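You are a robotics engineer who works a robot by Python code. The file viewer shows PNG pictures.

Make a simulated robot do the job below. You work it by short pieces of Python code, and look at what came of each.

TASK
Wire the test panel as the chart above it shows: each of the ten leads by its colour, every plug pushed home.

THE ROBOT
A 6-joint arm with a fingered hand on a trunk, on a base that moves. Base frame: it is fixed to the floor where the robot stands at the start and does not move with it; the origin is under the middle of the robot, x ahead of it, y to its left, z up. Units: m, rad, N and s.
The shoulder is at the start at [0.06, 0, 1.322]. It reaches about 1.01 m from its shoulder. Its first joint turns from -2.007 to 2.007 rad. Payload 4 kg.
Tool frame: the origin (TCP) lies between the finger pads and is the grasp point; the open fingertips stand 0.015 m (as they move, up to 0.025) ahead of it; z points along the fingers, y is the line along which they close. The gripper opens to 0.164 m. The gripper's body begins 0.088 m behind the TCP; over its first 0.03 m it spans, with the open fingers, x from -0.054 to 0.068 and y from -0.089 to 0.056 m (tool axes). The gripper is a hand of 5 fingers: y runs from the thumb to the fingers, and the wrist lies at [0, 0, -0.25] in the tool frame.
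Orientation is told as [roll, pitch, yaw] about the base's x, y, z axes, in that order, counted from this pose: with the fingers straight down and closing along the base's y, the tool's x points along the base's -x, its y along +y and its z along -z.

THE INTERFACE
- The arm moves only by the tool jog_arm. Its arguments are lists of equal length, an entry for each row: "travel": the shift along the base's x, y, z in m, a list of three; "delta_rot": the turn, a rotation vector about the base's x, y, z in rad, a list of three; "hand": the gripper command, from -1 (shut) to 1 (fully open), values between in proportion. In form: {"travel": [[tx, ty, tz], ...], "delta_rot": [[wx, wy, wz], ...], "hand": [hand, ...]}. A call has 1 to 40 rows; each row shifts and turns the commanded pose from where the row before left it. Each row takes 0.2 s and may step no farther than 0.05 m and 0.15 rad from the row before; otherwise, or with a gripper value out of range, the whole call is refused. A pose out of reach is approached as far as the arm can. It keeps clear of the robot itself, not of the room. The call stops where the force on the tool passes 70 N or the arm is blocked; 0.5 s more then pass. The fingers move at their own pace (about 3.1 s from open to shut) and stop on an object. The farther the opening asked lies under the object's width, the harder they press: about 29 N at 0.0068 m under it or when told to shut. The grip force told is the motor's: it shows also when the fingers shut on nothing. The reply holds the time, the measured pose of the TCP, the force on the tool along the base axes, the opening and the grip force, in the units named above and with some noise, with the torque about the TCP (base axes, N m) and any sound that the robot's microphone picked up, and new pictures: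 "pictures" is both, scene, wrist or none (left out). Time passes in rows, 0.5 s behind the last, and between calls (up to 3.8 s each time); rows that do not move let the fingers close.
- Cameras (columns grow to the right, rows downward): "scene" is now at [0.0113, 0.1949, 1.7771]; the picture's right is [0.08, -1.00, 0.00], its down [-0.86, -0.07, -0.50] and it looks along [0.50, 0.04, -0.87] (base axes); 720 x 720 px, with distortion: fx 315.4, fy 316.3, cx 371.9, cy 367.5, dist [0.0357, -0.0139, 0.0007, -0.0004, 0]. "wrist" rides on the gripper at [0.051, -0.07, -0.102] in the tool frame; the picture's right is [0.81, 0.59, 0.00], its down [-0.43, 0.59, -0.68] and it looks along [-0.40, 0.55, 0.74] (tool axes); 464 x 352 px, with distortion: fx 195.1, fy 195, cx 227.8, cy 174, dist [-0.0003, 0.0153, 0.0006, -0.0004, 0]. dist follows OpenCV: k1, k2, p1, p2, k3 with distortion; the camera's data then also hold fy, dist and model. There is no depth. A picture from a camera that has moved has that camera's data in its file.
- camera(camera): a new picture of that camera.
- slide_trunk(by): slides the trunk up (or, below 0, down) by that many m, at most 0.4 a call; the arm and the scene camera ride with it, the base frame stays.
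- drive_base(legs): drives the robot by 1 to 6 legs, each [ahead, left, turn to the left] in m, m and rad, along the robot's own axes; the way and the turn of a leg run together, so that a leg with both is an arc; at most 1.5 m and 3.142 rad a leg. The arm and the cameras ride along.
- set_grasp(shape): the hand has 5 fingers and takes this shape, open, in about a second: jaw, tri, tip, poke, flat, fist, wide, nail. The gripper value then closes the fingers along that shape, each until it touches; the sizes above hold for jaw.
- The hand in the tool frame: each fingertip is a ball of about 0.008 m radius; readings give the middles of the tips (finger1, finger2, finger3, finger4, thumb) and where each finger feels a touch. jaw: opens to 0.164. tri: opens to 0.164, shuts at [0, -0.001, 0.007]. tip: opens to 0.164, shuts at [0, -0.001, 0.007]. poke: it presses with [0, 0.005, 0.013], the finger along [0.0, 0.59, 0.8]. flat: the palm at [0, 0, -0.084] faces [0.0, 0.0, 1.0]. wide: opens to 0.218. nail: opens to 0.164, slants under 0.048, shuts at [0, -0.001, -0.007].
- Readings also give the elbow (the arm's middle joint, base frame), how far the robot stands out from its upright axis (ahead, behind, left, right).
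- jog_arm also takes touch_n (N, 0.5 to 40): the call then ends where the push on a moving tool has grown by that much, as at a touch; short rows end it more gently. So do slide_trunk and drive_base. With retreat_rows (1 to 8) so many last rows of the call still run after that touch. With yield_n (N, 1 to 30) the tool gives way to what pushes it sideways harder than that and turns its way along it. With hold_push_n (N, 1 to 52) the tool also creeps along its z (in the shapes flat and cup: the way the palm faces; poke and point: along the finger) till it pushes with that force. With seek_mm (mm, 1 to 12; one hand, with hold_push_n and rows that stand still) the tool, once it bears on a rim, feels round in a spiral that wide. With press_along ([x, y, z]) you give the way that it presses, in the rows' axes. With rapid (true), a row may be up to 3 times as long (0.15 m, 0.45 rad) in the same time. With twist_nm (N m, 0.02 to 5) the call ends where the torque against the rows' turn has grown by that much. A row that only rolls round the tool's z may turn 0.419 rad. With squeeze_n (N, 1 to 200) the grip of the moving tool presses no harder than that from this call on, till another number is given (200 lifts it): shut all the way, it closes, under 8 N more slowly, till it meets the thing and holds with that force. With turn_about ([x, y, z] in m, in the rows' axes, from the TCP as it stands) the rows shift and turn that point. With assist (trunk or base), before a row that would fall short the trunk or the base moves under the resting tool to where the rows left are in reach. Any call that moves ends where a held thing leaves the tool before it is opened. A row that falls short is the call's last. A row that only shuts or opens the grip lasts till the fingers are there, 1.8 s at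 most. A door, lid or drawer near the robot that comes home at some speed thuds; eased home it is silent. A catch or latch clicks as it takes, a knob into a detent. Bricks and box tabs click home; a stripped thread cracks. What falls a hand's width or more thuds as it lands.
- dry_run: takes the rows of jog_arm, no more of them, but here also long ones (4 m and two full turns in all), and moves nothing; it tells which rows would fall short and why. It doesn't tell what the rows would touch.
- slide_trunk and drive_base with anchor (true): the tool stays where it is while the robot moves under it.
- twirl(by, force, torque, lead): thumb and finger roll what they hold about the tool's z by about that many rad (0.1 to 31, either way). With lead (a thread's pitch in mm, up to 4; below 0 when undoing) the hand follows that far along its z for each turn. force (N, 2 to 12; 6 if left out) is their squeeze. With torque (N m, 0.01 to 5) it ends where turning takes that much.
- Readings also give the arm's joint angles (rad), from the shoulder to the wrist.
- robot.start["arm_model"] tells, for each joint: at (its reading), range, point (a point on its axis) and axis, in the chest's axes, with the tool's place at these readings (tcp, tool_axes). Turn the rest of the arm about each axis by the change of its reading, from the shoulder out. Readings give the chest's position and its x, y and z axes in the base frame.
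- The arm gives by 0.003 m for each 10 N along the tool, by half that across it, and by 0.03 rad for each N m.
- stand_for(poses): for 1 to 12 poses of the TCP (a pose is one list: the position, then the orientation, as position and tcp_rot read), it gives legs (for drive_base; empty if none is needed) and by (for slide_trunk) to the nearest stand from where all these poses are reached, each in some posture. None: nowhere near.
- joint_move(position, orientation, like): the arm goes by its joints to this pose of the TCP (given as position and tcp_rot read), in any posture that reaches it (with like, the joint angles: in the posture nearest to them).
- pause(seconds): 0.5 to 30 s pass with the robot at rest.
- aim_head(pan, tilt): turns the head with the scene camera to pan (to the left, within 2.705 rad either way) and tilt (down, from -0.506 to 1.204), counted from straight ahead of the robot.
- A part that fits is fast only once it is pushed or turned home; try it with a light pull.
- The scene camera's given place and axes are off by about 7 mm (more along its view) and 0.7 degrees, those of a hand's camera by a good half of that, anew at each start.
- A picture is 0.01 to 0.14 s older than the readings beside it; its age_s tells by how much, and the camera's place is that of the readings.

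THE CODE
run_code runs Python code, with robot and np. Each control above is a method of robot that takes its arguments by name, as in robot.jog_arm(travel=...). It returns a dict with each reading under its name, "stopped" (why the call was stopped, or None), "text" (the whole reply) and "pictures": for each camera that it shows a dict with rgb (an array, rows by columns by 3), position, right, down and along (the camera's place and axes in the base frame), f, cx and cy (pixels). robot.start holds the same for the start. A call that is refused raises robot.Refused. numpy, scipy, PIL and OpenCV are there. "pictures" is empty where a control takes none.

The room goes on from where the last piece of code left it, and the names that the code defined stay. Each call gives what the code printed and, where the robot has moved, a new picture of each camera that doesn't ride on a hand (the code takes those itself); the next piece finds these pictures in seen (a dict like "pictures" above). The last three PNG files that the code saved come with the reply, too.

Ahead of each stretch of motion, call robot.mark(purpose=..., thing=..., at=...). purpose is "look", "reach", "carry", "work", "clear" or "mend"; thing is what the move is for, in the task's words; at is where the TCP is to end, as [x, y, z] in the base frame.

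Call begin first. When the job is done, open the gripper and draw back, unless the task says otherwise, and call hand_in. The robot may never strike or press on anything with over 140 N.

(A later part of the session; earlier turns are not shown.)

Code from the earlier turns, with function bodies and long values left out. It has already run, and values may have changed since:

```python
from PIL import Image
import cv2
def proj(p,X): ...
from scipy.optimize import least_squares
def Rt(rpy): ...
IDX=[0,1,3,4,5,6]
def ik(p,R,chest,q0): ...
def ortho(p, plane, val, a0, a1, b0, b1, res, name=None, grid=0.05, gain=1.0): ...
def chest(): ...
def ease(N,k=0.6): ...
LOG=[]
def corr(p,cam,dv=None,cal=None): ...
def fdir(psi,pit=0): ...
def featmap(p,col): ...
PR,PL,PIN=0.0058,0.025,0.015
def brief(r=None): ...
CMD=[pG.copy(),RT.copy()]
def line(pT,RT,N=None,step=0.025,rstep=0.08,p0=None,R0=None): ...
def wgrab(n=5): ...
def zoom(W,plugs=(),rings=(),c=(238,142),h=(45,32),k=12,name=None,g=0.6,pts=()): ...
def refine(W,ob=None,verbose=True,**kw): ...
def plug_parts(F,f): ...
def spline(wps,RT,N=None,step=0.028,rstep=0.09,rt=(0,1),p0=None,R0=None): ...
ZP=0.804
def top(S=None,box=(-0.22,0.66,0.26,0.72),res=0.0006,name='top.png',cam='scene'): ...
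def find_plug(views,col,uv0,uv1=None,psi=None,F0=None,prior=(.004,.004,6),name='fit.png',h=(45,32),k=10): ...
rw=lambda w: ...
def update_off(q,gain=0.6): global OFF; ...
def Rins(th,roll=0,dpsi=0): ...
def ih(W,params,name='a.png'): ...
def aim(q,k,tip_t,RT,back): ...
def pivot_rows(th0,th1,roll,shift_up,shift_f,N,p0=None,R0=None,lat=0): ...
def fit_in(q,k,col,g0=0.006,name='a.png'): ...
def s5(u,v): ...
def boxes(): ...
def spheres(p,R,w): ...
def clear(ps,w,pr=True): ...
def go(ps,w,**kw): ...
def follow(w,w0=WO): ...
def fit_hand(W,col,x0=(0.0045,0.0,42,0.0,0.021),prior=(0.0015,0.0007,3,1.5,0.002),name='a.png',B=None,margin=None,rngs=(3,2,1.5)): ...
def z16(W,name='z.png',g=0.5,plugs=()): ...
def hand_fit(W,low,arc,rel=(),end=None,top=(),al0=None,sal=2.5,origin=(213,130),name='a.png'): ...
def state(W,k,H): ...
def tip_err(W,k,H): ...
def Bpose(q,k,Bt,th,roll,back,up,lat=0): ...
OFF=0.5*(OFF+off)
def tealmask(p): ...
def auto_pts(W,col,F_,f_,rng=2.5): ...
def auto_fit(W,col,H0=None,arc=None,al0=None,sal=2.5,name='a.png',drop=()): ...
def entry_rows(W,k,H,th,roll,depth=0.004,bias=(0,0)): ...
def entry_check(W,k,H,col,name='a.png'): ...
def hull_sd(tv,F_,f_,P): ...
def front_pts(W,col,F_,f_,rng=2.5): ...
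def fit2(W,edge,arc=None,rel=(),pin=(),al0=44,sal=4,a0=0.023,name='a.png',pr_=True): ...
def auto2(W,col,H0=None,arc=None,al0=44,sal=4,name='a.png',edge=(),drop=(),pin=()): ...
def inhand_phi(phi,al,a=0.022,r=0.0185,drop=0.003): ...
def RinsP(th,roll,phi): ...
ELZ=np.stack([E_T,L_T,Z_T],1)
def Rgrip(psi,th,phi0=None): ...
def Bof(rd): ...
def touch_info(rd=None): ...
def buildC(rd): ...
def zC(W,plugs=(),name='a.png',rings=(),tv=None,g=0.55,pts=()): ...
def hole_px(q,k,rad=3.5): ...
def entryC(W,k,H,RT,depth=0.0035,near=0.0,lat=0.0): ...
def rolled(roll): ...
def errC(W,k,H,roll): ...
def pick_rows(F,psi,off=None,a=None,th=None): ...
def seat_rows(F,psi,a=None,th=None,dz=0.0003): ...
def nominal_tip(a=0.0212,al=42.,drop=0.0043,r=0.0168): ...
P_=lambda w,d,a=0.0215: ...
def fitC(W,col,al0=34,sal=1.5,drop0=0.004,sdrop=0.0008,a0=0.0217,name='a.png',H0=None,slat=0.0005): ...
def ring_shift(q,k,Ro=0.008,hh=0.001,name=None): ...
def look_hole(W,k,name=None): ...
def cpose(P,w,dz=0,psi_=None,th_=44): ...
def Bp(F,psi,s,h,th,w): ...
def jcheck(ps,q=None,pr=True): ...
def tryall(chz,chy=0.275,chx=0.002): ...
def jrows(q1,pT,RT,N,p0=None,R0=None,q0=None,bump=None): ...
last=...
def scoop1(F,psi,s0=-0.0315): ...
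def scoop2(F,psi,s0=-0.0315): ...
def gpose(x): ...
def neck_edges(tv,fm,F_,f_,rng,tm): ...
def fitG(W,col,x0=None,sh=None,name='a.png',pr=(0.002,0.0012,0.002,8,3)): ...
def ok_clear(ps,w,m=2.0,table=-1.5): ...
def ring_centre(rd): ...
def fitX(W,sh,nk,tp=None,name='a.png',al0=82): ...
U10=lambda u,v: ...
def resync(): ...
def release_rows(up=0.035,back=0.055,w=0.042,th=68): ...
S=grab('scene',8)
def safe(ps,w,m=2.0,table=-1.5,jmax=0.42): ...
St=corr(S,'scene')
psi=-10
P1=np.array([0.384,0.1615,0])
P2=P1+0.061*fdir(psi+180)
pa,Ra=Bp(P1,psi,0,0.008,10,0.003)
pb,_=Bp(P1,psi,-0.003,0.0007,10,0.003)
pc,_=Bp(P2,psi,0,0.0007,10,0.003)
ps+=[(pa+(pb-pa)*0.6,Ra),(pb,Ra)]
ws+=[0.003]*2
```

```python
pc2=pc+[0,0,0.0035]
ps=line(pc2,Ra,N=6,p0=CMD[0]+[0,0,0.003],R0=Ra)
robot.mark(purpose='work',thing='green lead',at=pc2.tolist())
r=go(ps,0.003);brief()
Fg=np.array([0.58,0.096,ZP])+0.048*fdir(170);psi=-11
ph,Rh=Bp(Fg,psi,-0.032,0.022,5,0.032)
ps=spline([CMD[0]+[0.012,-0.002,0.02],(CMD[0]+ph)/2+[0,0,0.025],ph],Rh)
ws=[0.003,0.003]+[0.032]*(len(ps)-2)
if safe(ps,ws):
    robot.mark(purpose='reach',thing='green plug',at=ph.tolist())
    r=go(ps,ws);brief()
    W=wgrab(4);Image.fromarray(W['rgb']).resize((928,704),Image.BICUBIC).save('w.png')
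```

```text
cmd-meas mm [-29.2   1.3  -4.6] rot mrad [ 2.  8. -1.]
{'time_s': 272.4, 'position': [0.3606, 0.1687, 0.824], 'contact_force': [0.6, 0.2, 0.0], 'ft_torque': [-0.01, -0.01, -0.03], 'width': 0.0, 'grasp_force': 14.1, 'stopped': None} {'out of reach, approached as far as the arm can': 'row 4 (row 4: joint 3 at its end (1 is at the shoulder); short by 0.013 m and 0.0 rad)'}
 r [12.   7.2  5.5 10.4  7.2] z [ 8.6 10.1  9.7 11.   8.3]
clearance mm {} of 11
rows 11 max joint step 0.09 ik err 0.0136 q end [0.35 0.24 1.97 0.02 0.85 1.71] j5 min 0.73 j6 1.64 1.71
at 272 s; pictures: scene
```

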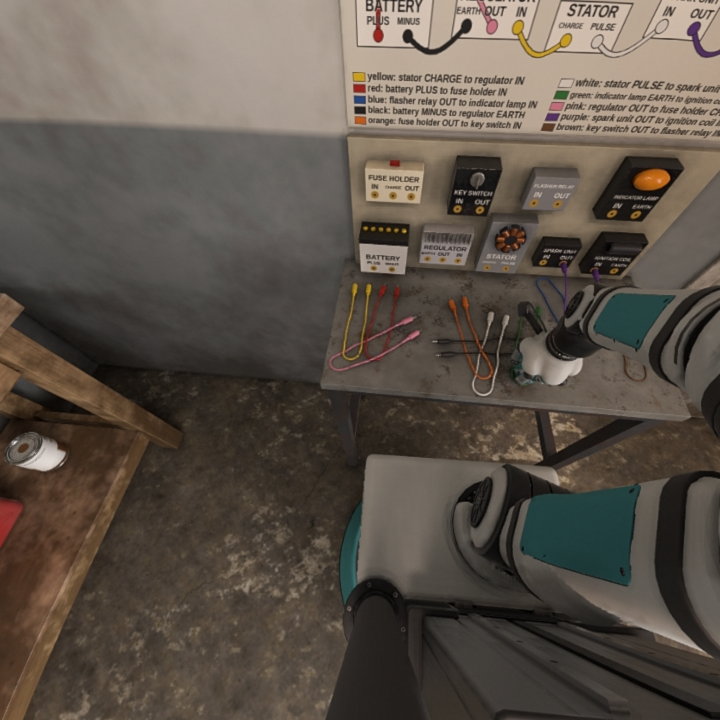

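```python
resync();print(CMD[0])
Rb=Rgrip(-10,-1);pe=np.r_[(CMD[0]+0.036*fdir(170))[:2],0.8200-OFF[2]]
ps=line(pe,Rb,N=5)
ps=[(np.r_[p[:2],min(p[2],0.8215-OFF[2])],R) for p,R in ps]
if safe(ps,0.003):
    robot.mark(purpose='work',thing='green lead',at=pe.tolist())
    r=go(ps,0.003);brief()
    W=wgrab(2);Image.fromarray(W['rgb']).resize((928,704),Image.BICUBIC).save('w.png')
```

```text
[0.362  0.1677 0.8228]
clearance mm {'table': (np.float64(6.8), 4)} of 5
rows 5 max joint step 0.05 ik err 0.0000 q end [ 0.35 -0.2   2.53 -0.01  0.84  1.72] j5 min 0.67 j6 1.68 1.72
   cmd-meas mm [ 0.7  1.2 -1.4] rot mrad [ 1.  1. 10.]
{'time_s': 273.8, 'position': [0.3259, 0.1728, 0.8202], 'contact_force': [0.0, 0.7, -1.4], 'ft_torque': [0.0, 0.0, 0.02], 'width': 0.0, 'grasp_force': 13.9, 'stopped': None} {}
 r [10.9  7.2  5.5 10.4  7.2] z [ 8.7 10.1  9.7 11.   8.3]
at 274 s; pictures: scene, w.png
```

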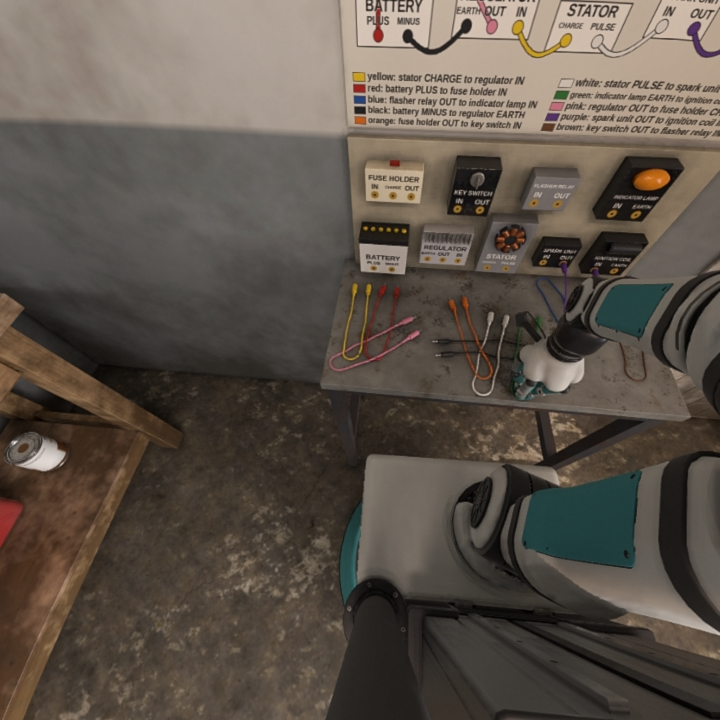

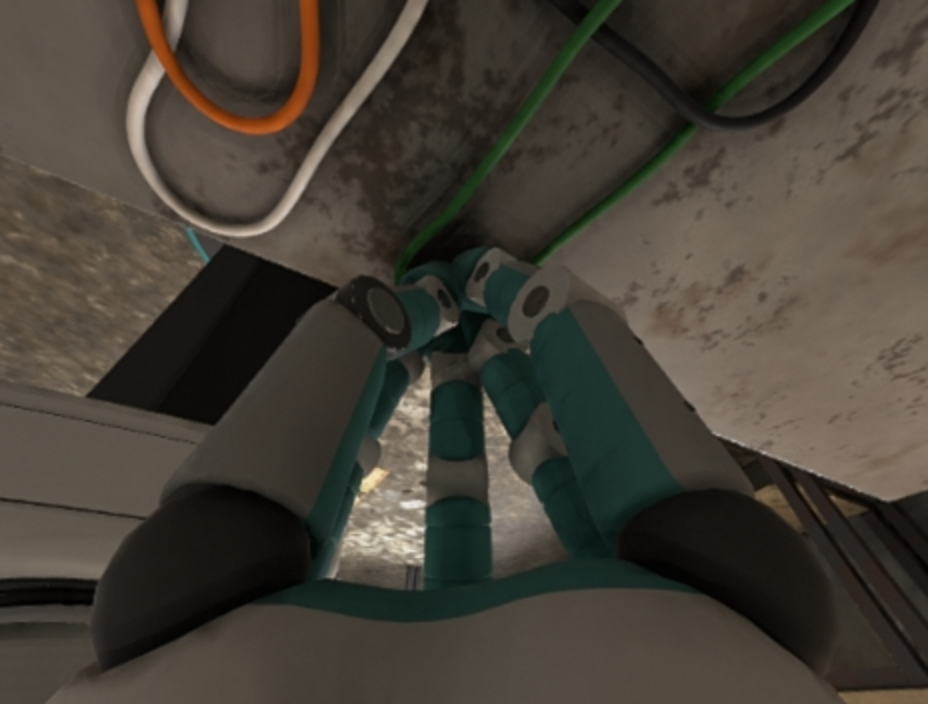

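```python
pm,Rm=Bp(np.array([0.392,0.135,0]),-10,0,0.024,5,0.032)
ps=spline([CMD[0]+[0.010,-0.002,0.018],pm],Rm)
ws=[0.003,0.003]+[0.032]*(len(ps)-2)
if safe(ps,ws):
    robot.mark(purpose='reach',thing='green plug',at=pm.tolist())
    r=go(ps,ws);brief()
    W=wgrab(6);Image.fromarray(np.clip(255*(W['rgbf']/255)**0.7,0,255).astype(np.uint8)[:200,100:420]).resize((1280,800),Image.BICUBIC).save('w.png')
    S,_=top(box=(0.0,0.40,0.28,0.66),res=0.0004)
```

```text
clearance mm {} of 6
rows 6 max joint step 0.05 ik err 0.0000 q end [ 0.39 -0.05  2.31  0.02  0.79  1.65] j5 min 0.79 j6 1.65 1.72
   cmd-meas mm [ 0.7 -0.2 -1.3] rot mrad [ 0. -4.  4.]
{'time_s': 275.8, 'position': [0.4109, 0.131, 0.8409], 'contact_force': [0.3, -1.0, 0.2], 'ft_torque': [0.01, -0.01, 0.0], 'width': 0.0323, 'grasp_force': 0.0, 'stopped': None} {}
 r [24.6 23.7 24.  24.2 23.8] z [7.5 6.5 7.  7.1 7.1]
at 276 s; pictures: scene, w.png, top.png
```

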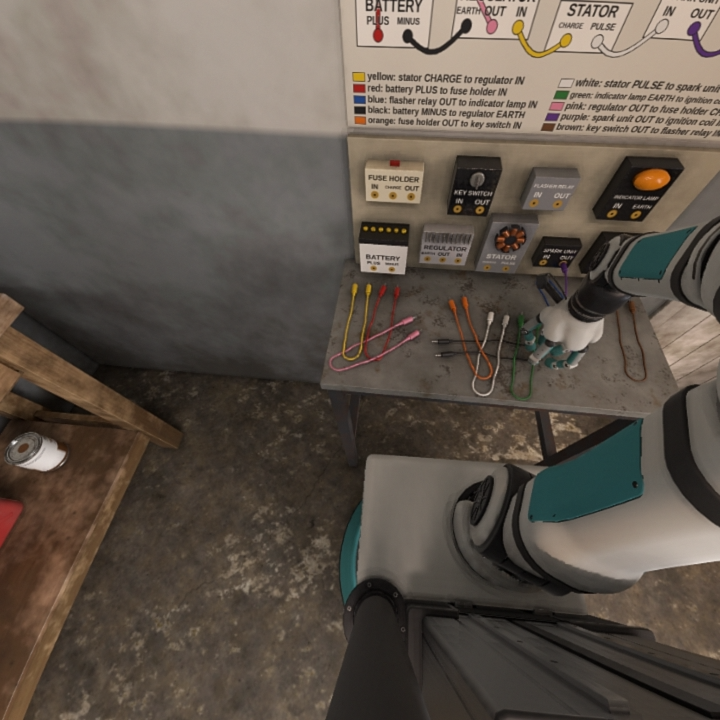

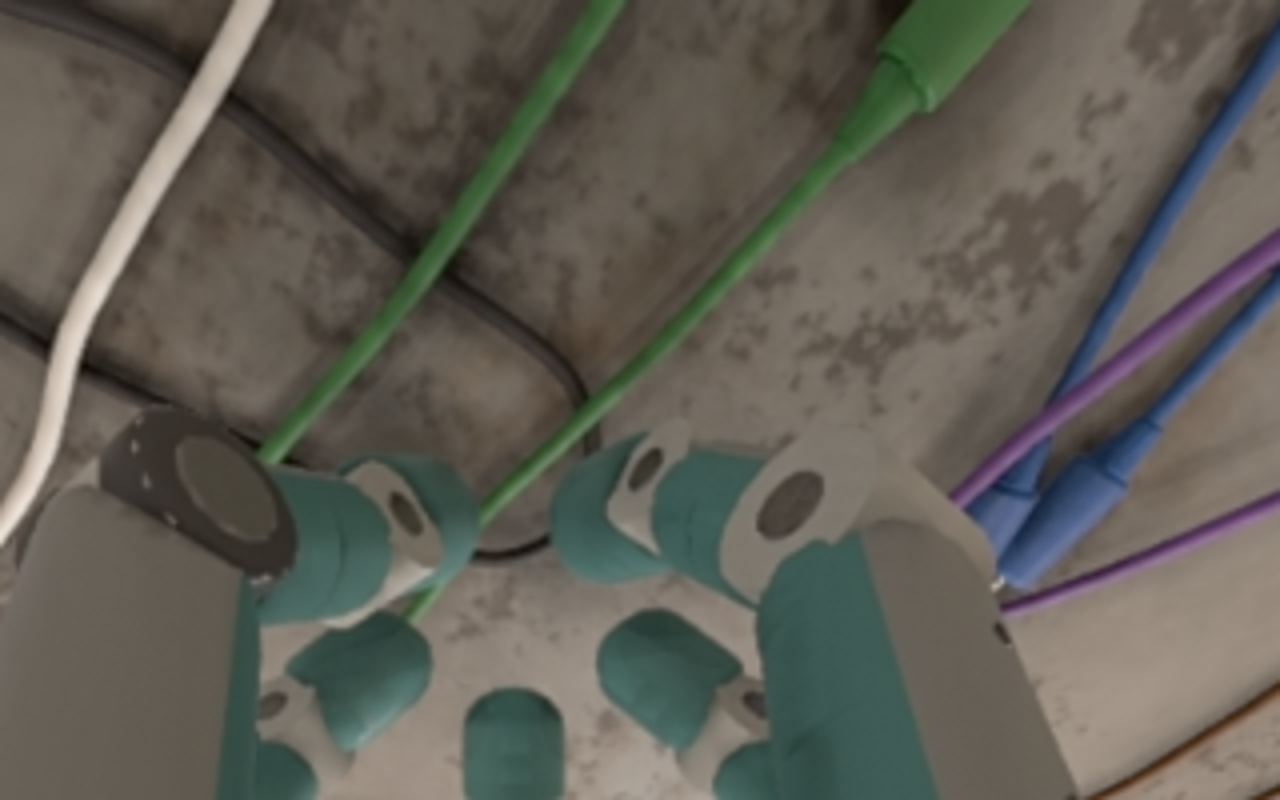

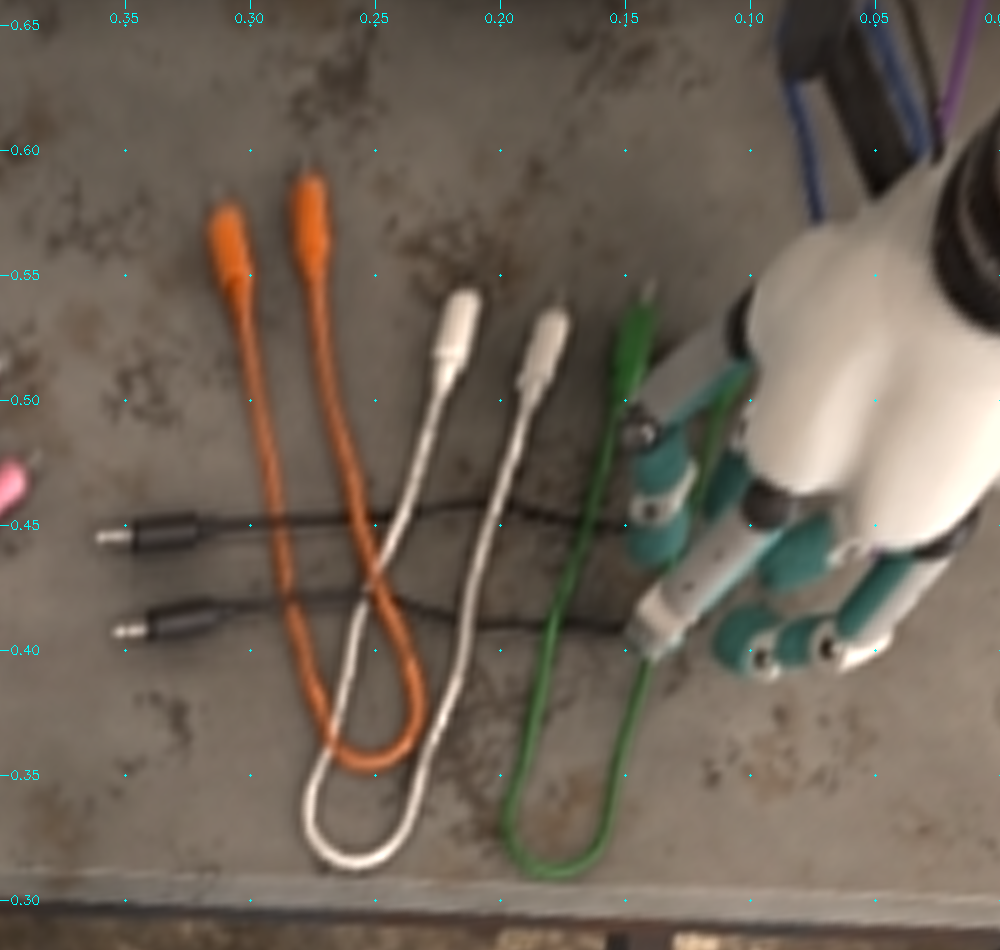

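```python
F,psi=find_plug([corr(S,'scene')],'green',None,F0=np.array([0.538,0.143,ZP]),psi=-9,name=None)
ph,Rh=Bp(F,psi,-0.032,0.022,5,0.032)
ps=spline([(CMD[0]+ph)/2+[0,0,0.008],ph],Rh)
if safe(ps,0.032):
    robot.mark(purpose='reach',thing='green plug',at=ph.tolist())
    r=go(ps,0.032);brief()
    W=wgrab(5);q=refine(W);update_off(q)
    F,psi=find_plug([q],'green',None,F0=F,psi=psi,h=(60,40),k=8)
    Image.fromarray(W['rgb']).resize((928,704),Image.BICUBIC).save('w.png')
```

```text
plug green [0.5321 0.1444 0.804 ] -13.5 sd [0.0005 0.0003 0.9027] ([39], 0.13)
clearance mm {} of 6
rows 6 max joint step 0.06 ik err 0.0000 q end [0.27 0.21 2.02 0.   0.83 1.85] j5 min 0.80 j6 1.68 1.85
   cmd-meas mm [-0.7  1.8 -1.7] rot mrad [ 4.  0. -3.]
{'time_s': 277.6, 'position': [0.5211, 0.1447, 0.8393], 'contact_force': [-1.1, 0.2, 0.6], 'ft_torque': [0.03, 0.0, 0.02], 'width': 0.0323, 'grasp_force': 0.1, 'stopped': None} {}
 r [24.6 23.7 24.  24.2 23.8] z [7.5 6.5 7.  7.1 7.1]
refine [] [0. 0. 0. 0. 0. 0.] max res None
vis-cmd [ 2.7 -0.2  1.1] OFF [1.1 0.3 1.2]
plug green [0.5329 0.1445 0.804 ] -15.7 sd [0.0002 0.0002 0.53  ] ([27], 0.28)
at 278 s; pictures: scene, fit.png, w.png
```

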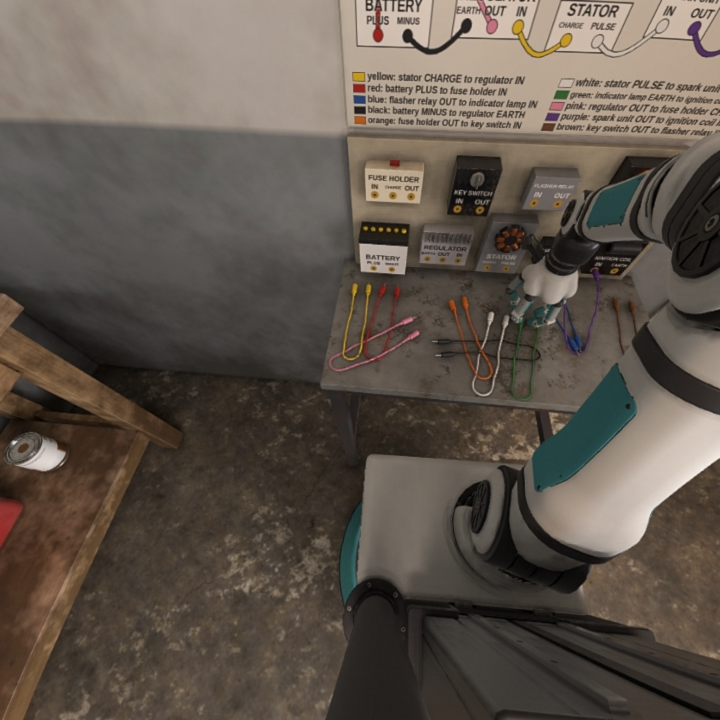

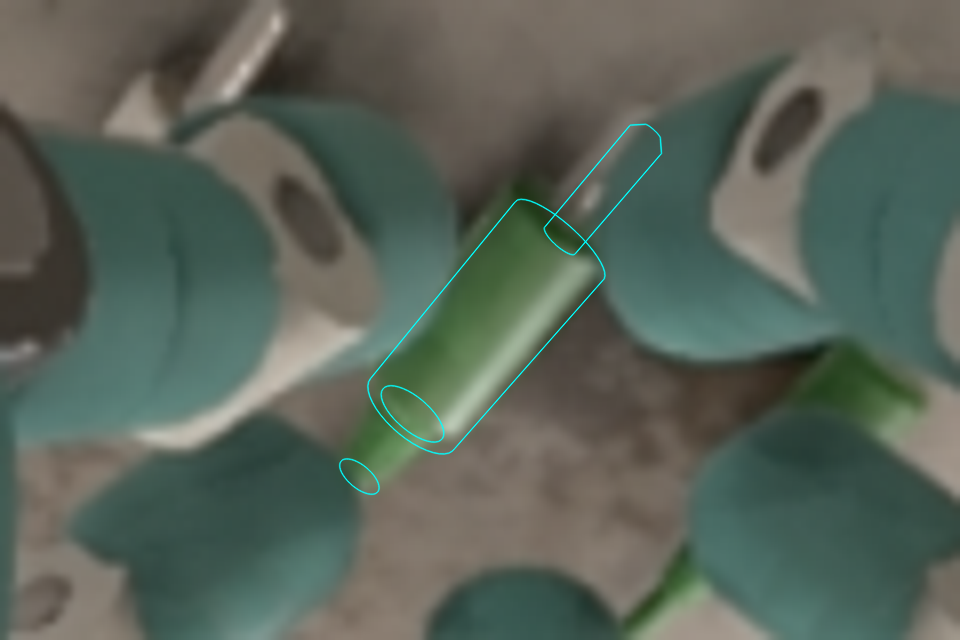

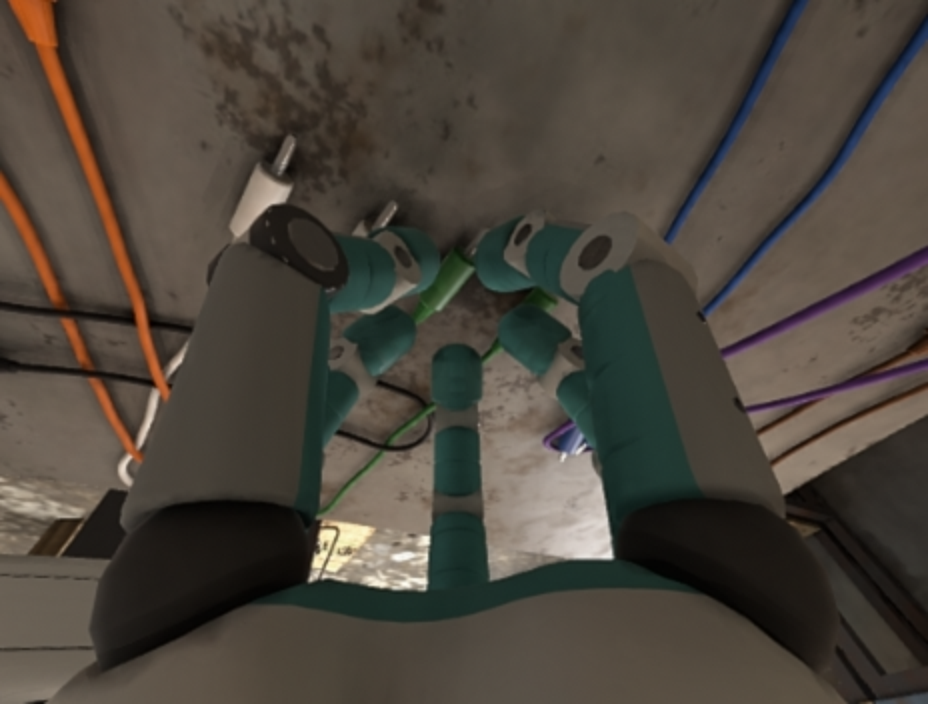

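```python
_featmap=featmap
def featmap(p,col):
    I=p.get('rgbf',p['rgb']).astype(float);R_,G_,B_=I[...,0],I[...,1],I[...,2]
    if col=='green': return (2*G_-0.9*R_-1.1*B_)/(I.sum(2)+25)*0.8+0.3*_featmap(p,col)
    return _featmap(p,col)
update_off(q,1.0)
F,psi=find_plug([q],'green',None,F0=F+0.001*fdir(psi),psi=-12.5,h=(40,30),k=12)
fm=featmap(q,'green');c=proj(q,F-0.012*fdir(psi)).round().astype(int)
Image.fromarray(np.clip(fm[c[1]-30:c[1]+30,c[0]-40:c[0]+40]*500+40,0,255).astype(np.uint8)).resize((960,720),Image.BICUBIC).save('a.png')
```

```text
vis-cmd [ 2.7 -0.2  1.1] OFF [ 2.7 -0.2  1.1]
plug green [0.5329 0.1441 0.804 ] -16.3 sd [0.0002 0.0002 0.5198] ([27], 0.2)
at 278 s; pictures: fit.png, a.png
```

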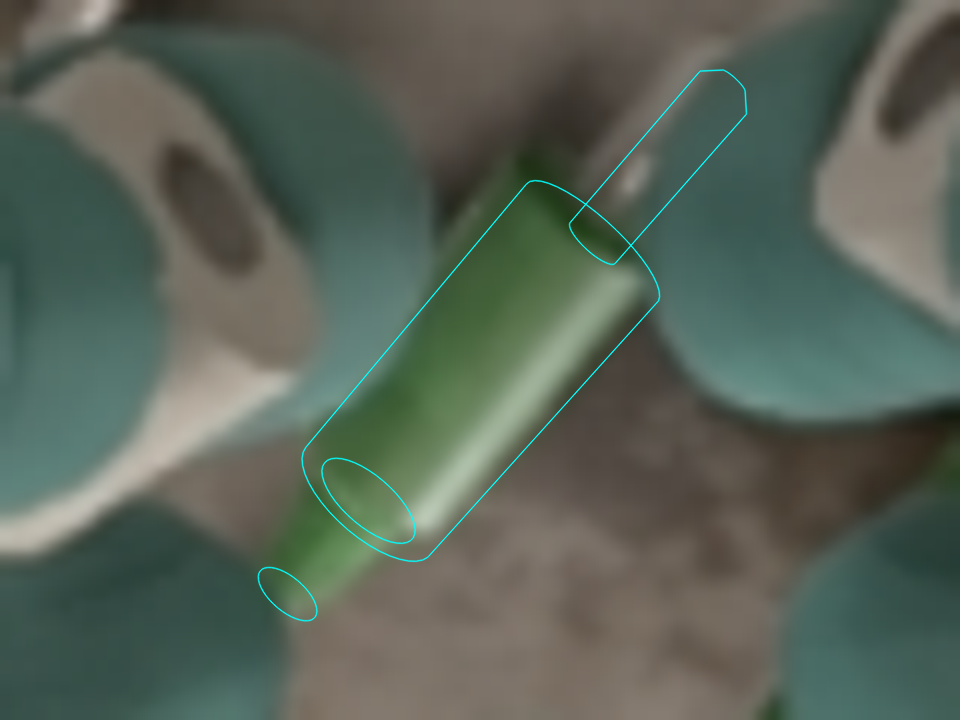

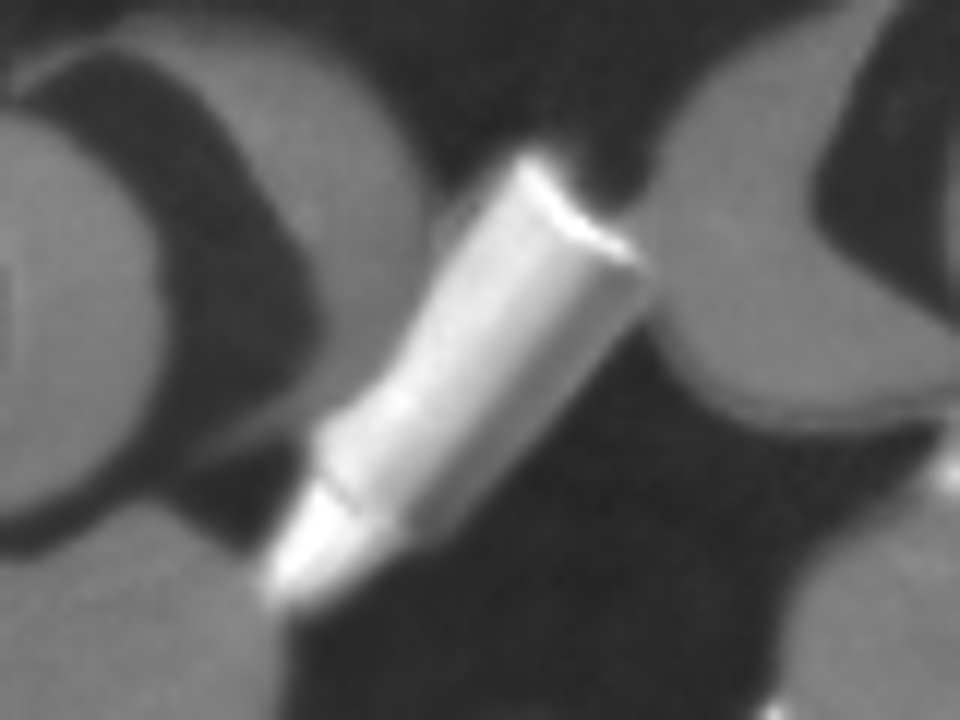

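```python
from scipy.ndimage import binary_dilation, gaussian_filter
def sdist(poly,P):
    h=cv2.convexHull(poly.astype(np.float32),clockwise=False)[:,0].astype(float);e=np.roll(h,-1,0)-h;L=np.linalg.norm(e,axis=1);k=L>1e-4;h,e,L=h[k],e[k],L[k]
    n=np.c_[e[:,1],-e[:,0]]/L[:,None]
    if ((h.mean(0)-h)*n).sum(1).mean()>0: n=-n
    return (P@n.T-(h*n).sum(1)).max(1)
def chroma(p,col):
    I=p['rgbf'].astype(float);R_,G_,B_=I[...,0],I[...,1],I[...,2];S_=I.sum(2)+25
    if col=='white': return np.log(I.min(2)+10)
    if col=='black': return -np.log(I.max(2)+10)
    return {'purple':(R_+1.3*B_-2.2*G_),'blue':(2*B_-R_-G_),'green':(2*G_-R_*0.9-1.1*B_),'red':(2*R_-1.6*G_-0.6*B_),'pink':(1.6*R_-2*G_+0.5*B_),'orange':(1.5*R_-0.3*G_-1.5*B_),'brown':(1.6*R_-0.8*G_-1.2*B_),'yellow':(R_+G_-2.3*B_)}[col]/S_
def teal2(p):
    I=p['rgbf'].astype(float);S_=I.sum(2)+25;R_,G_,B_=I[...,0]/S_,I[...,1]/S_,I[...,2]/S_
    return (B_-R_>0.035)&(G_-R_>0.05)&(B_-G_<0.04)
def area_fit(p,col,x0,build,prior,pad=7,sat=0.7):
    x0=np.array(x0,float);prior=np.array(prior,float);x=x0.copy();fm=chroma(p,col);tm=binary_dilation(teal2(p),iterations=1)
    def sd(x,P):
        F_,f_=build(x)[:2];pp=plug_parts(F_,f_);return np.minimum(sdist(proj(p,pp[0]),P),sdist(proj(p,np.vstack(pp[1:3])),P))
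    for s_,pd in((2.0,pad),(1.0,5),(0.55,3.5)):
        F_,f_=build(x)[:2];uv=proj(p,np.vstack(plug_parts(F_,f_)[:3]));lo=np.maximum(uv.min(0)-pd-1,0).astype(int);hi=np.minimum(uv.max(0)+pd+2,fm.shape[::-1]).astype(int)
        Y,X=np.mgrid[lo[1]:hi[1],lo[0]:hi[0]];P=np.c_[X.ravel(),Y.ravel()].astype(float);d=sd(x,P);v=fm[Y,X].ravel()
        ax=proj(p,F_-(PL+0.0095)*f_);dr=proj(p,F_)-ax;k=(d<pd)&~tm[Y,X].ravel()&((P-ax)@dr>0)
        fg=np.percentile(v[k&(d<-1)],55);bg=np.median(v[k&(d>2)]);t=np.clip(((v-bg)/(fg-bg)-0.1)/(sat-0.1),0,1)[k];P=P[k]
        o=least_squares(lambda z:np.r_[z,(1/(1+np.exp(np.clip((sd(x0+z[:-1]*prior,P)-0.25-0.25*z[-1])/(0.6*s_),-30,30)))-t)/0.3],np.r_[(x-x0)/prior,0],loss='soft_l1',diff_step=None,x_scale=1,max_nfev=30,jac=lambda z:(lambda g:np.array([(g(z+0.02*e)-g(z-0.02*e))/0.04 for e in np.eye(len(z))]).T)(lambda z:np.r_[z,(1/(1+np.exp(np.clip((sd(x0+z[:-1]*prior,P)-0.25-0.25*z[-1])/(0.6*s_),-30,30)))-t)/0.3]))
        x=x0+o.x[:-1]*prior
    return x,np.sqrt(np.diag(np.linalg.inv(o.jac.T@o.jac)))[:-1]*prior,round(float(np.sqrt(np.mean(o.fun[len(x)+1:]**2))*0.3),2),round(0.25+0.25*o.x[-1],2)
def plug_at(q,col,F0,psi0,name='fit.png',prior=(.004,.004,6)):
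    o=area_fit(q,col,[F0[0],F0[1],psi0],lambda x:(np.r_[x[:2],ZP],fdir(x[2])),prior);F=np.r_[o[0][:2],ZP];psi=o[0][2]
    print('plug',col,F,round(psi,1),'sd',o[1],o[2:])
    if name: zoom(q,[(F,fdir(psi))],c=proj(q,F-0.012*fdir(psi)),h=(44,32) if q['f']<300 else (22,16),k=8 if q['f']<300 else 16,g=0.7,name=name)
    return F,psi
F,psi=plug_at(q,'green',F,-14)
```

```text
plug green [0.535  0.1468 0.804 ] -13.0 sd [0.0001 0.0001 0.3559] (0.21, np.float64(-0.71))
at 278 s; pictures: fit.png
```

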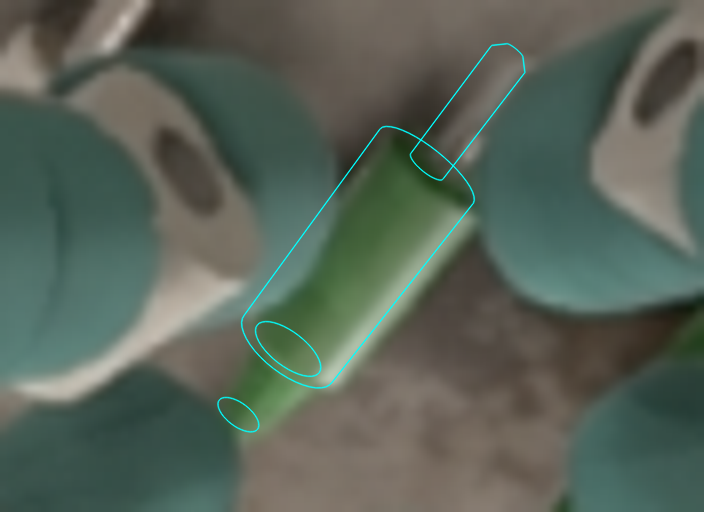

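```python
_chroma=chroma
def chroma(p,col):
    if col in('white','black'): return _chroma(p,col)
    return _chroma(p,col)*np.sqrt(p['rgbf'].sum(2)+25)
area_fit.__defaults__=(7,0.5)
F,psi=plug_at(q,'green',F-[0.001,0.001,0],-13)
```

```text
plug green [0.5342 0.1453 0.804 ] -14.5 sd [0.0001 0.0001 0.3057] (0.1, np.float64(0.74))
at 278 s; pictures: fit.png
```

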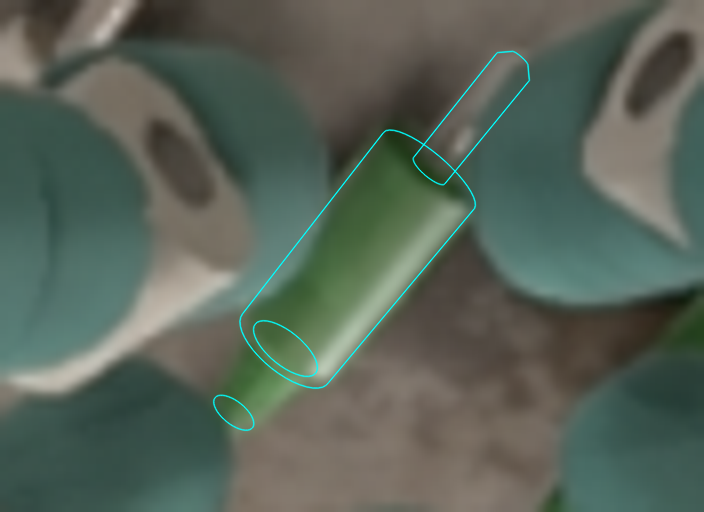

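```python
def show(W,name='w.png',k=5): Image.fromarray(np.clip(255*(W['rgbf']/255)**0.65,0,255).astype(np.uint8)[90:210,160:310]).resize((150*k,120*k),Image.BICUBIC).save(name)
ps=scoop1(F,psi)
robot.mark(purpose='reach',thing='green plug',at=ps[-1][0].tolist())
r=go(ps,0.032,squeeze_n=4.5);brief();touch_info();W=wgrab(3);show(W,'a.png')
if r['contact_force'][2]<7:
    ps,ws=scoop2(F,psi);r=go(ps,ws,squeeze_n=4.5);brief();touch_info();W=wgrab(3);show(W)
```

```text
cmd-meas mm [-1.5  1.9 -0.7] rot mrad [-4.  5.  6.]
{'time_s': 279.3, 'position': [0.5202, 0.1469, 0.8169], 'contact_force': [1.1, 0.0, 3.9], 'ft_torque': [-0.02, -0.05, 0.0], 'width': 0.0327, 'grasp_force': 0.1, 'stopped': None} {'touch': [[0.0209, -0.0066, 0.0154], None, [-0.0179, 0.0157, 0.0156], None, None]}
 r [23.3 23.7 24.  24.2 23.8] z [5.6 6.5 7.  7.1 7.1]
T [-19.5 -14.    7. ] [-19.8  13.9   7.1] r [23.3 23.7 24.  24.2 23.8] g 0.1 | o1 [-1.4  0.   9.8] | o3 [-2.4  4.6  8.6]
   cmd-meas mm [ 1.1  2.  -1.1] rot mrad [-3.  1.  4.]
{'time_s': 280.3, 'position': [0.524, 0.1452, 0.8183], 'contact_force': [0.1, 0.2, -0.6], 'ft_torque': [0.02, -0.02, 0.01], 'width': 0.029, 'grasp_force': 4.5, 'stopped': None} {'touch': [[0.0145, -0.0042, 0.0092], None, [-0.0084, 0.009, 0.0048], [-0.0119, -0.002, 0.0053], None]}
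 r [19.8 16.  17.5 18.  19.1] z [5.4 4.4 4.5 4.9 5.2]
T [-13.2 -11.5   4.5] [-14.3  11.    4.9] r [19.8 16.  17.5 18.  19.1] g 4.5 | o1 [-4.7 -1.   3.8] | o3 [2.4 5.5 0.3] | o4 [ 3.6 -5.4  0.4]
at 281 s; pictures: scene, a.png, w.png
```

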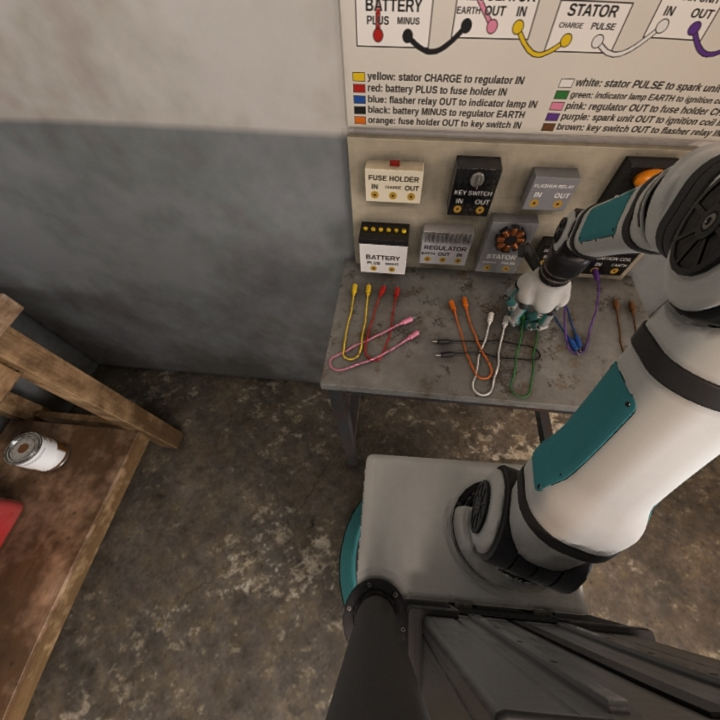

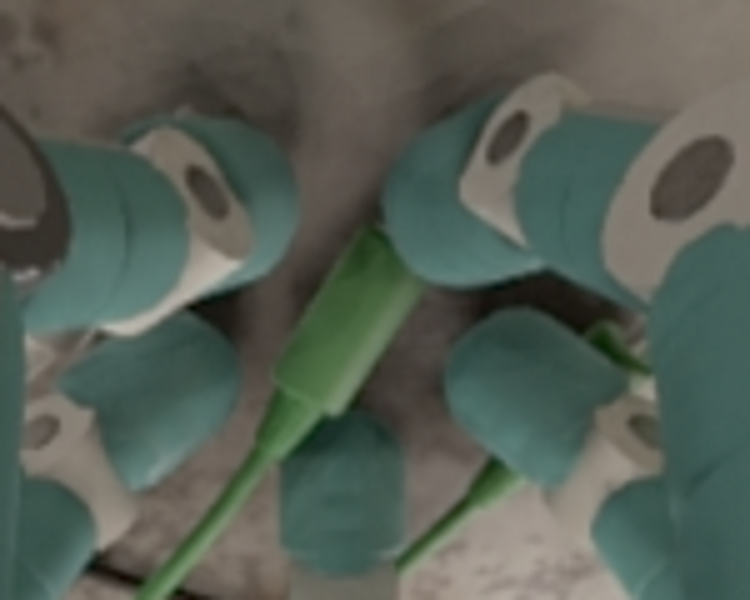

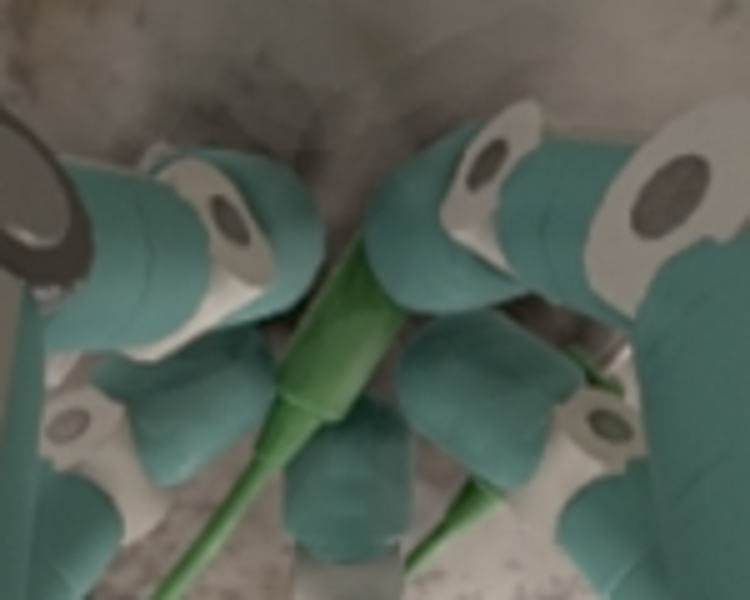

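```python
def tilt_rows(F,psi,th1=40,N=8,sB=-0.0199):
    t=ease(N,0.4);ps=[Bp(F,psi,sB,0.0011,8.5+(th1-8.5)*x,0.0205) for x in t];ws=list(0.0205+(0.006-0.0205)*t)
    return ps,ws
ps,ws=tilt_rows(F,psi)
if safe(ps,0.0205,table=-3):
    r=go(ps,ws,squeeze_n=7);brief();touch_info();W=wgrab(3);show(W)
```

```text
clearance mm {'table': (np.float64(1.0), 7)} of 8
rows 8 max joint step 0.46 ik err 0.0000 q end [ 0.27  0.    2.49 -0.16 -0.06  2.03] j5 min 0.03 j6 1.57 2.03
at 281 s; pictures: none, as the robot has not moved
```

```python
def tilt_rows(F,psi,th1=40,N=8,sB=-0.0199,dpsi=0,k=1.0):
    t=ease(N,0.4);B=F+sB*fdir(psi);ps=[Bp(B,psi+dpsi*min(1,x*k),0,0.0011,8.5+(th1-8.5)*x,0.0205) for x in t];ws=list(0.0205+(0.006-0.0205)*t)
    return ps,ws
ps,ws=tilt_rows(F,psi,N=9,dpsi=16,k=1.2)
J=jcheck(ps);print(safe(ps,0.0205,table=-3))
q0=np.array(last['joint angles']);q0[IDX]=J[-1,:6]
for P_,th_ in [((0.47,0.145,0.90),25),((0.40,0.145,0.98),15),((0.37,0.145,1.06),15),((0.38,0.14,1.15),25),((0.42,0.14,1.25),35),((0.58,0.10,1.25),35),((0.45,0.1,1.05),35)]:
    q0,e=ik(np.array(P_),Rgrip(0,th_),chest(),q0);print(P_,th_,q0[IDX].round(2),round(e,4))
print([ (j['range']) for j in robot.start['arm_model']['joints']] if 'joints' in robot.start['arm_model'] else robot.start['arm_model'])
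```

```text
[[ 0.27  0.19  2.1   0.01  0.66  1.84  0.    0.06]
 [ 0.27  0.16  2.15  0.03  0.58  1.78  0.    0.07]
 [ 0.28  0.13  2.2   0.08  0.5   1.69  0.    0.09]
 [ 0.3   0.09  2.26  0.17  0.41  1.55  0.    0.14]
 [ 0.32  0.07  2.31  0.34  0.33  1.33  0.    0.22]
 [ 0.34  0.05  2.36  0.63  0.27  0.99  0.    0.34]
 [ 0.37  0.04  2.4   1.    0.26  0.57  0.    0.42]
 [ 0.39  0.03  2.44  1.33  0.25  0.22  0.    0.35]
 [ 0.4   0.03  2.47  1.59  0.27 -0.04  0.    0.26]]
clearance mm {'table': (np.float64(1.0), 8)} of 9
rows 9 max joint step 0.42 ik err 0.0000 q end [ 0.4   0.03  2.47  1.59  0.27 -0.04] j5 min 0.25 j6 -0.04 1.84
False
(0.47, 0.145, 0.9) 25 [ 0.4  -0.19  2.34  0.29  0.6   1.28] 0.0
(0.4, 0.145, 0.98) 15 [ 0.43 -0.31  2.2   0.12  1.05  1.4 ] 0.0167
(0.37, 0.145, 1.06) 15 [ 0.48 -0.31  1.99  0.12  1.33  1.38] 0.0448
(0.38, 0.14, 1.15) 25 [ 0.55 -0.31  1.78  0.22  1.41  1.32] 0.0587
(0.42, 0.14, 1.25) 35 [ 0.53 -0.31  1.57  0.3   1.41  1.36] 0.0394
(0.58, 0.1, 1.25) 35 [ 0.43 -0.02  1.33  0.25  1.27  1.45] 0.0
(0.45, 0.1, 1.05) 35 [ 0.62 -0.31  2.11  0.44  0.92  1.06] 0.0243
{'at': [-1.13237, 0.20577, 0.0, 1.83609, 0.00035, 1.09868, -0.43808], 'range': [[-1.95477, 1.95477], [-0.31416, 2.70526], [0.0, 0.0], [0.03491, 2.56563], [-2.86234, 2.86234], [-1.41372, 1.41372], [-3.00197, 3.00197]], 'point': [[0.0596, -0.0028, -0.0997], [0.0596, -0.003, 0.0003], [0.0687, 0.0164, 0.104], [0.1062, 0.096, 0.3379], [0.1627, 0.2165, 0.3143], [0.2667, 0.4385, 0.1901], [0.2668, 0.4388, 0.1201]], 'axis': [[0.0003, 0.0023, -1.0], [-0.9054, 0.4245, 0.0007], [0.0, 0.0, 0.0], [-0.9054, 0.4245, 0.0007], [0.3785, 0.8079, -0.4518], [-0.9054, 0.4247, 0.0009], [0.0006, 0.0035, -1.0]], 'slides': [False, False, False, False, False, False, False], 'tcp': [0.2669, 0.4394, -0.06], 'tool_axes':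 [[-1.0, 0.0004, -0.0006], [0.0004, 1.0, 0.0035], [0.0006, 0.0035, -1.0]]}
at 281 s; pictures: none, as the robot has not moved
```

```python
ps,ws=tilt_rows(F,psi,th1=39,N=11,dpsi=16,k=1.2)
if safe(ps,0.0205,table=-3):
    robot.mark(purpose='reach',thing='green plug',at=ps[-1][0].tolist())
    r=go(ps,ws,squeeze_n=7);brief();touch_info();W=wgrab(3);show(W,'a.png')
    if r['grasp_force']>4:
        r=go([(CMD[0]+[0,0,0.0003],CMD[1])]*2,0.0,squeeze_n=14);brief();touch_info();W=wgrab(5);show(W)
```

```text
clearance mm {'table': (np.float64(1.3), 10)} of 11
rows 11 max joint step 0.31 ik err 0.0000 q end [0.4  0.03 2.46 1.49 0.26 0.06] j5 min 0.25 j6 0.06 1.85
   cmd-meas mm [-0.5  1.9 -0.9] rot mrad [-3.  2.  2.]
{'time_s': 283.2, 'position': [0.5196, 0.1488, 0.8236], 'contact_force': [-0.4, 0.0, -0.7], 'ft_torque': [-0.01, 0.03, 0.05], 'width': 0.0291, 'grasp_force': 7.0, 'stopped': None} {'touch': [[0.0147, -0.0049, 0.012], None, [-0.0056, 0.0084, 0.0024], [-0.0084, -0.0036, 0.0035], None]}
 r [17.9 13.4 15.7 16.1 15.9] z [3.2 1.3 3.5 2.5 3.3]
T [-11.6 -10.7   3.5] [-12.4  10.2   2.5] r [17.9 13.4 15.7 16.1 15.9] g 7.0 | o1 [-2.4 -0.6  8.8] | o3 [ 3.6  4.4 -1.1] | o4 [ 5.6 -4.2  1. ]
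   cmd-meas mm [-0.3  1.8 -0.3] rot mrad [-3.  2.  2.]
{'time_s': 284.6, 'position': [0.5194, 0.1489, 0.8233], 'contact_force': [0.0, 0.0, -0.5], 'ft_torque': [-0.01, 0.03, 0.02], 'width': 0.028, 'grasp_force': 14.0, 'stopped': None} {'touch': [[0.0139, -0.0069, 0.0113], [0.0031, 0.0046, 0.003], [-0.005, 0.0073, 0.001], [-0.009, -0.0036, 0.0013], [-0.0008, -0.0074, 0.0028]]}
 r [17.9 10.4 13.2 14.8 13.5] z [3.2 1.4 1.8 3.  2.6]
T [-10.   -8.5   1.8] [-10.2  10.8   3. ] r [17.9 10.4 13.2 14.8 13.5] g 14.0 | o1 [-2.5  1.6  8.1] | o2 [-2.9  4.1  1.6] | o3 [ 3.   3.1 -0.8] | o4 [ 2.7 -4.6 -1.7] | o5 [-2.7 -5.5  0.2]
at 285 s; pictures: scene, a.png, w.png
```

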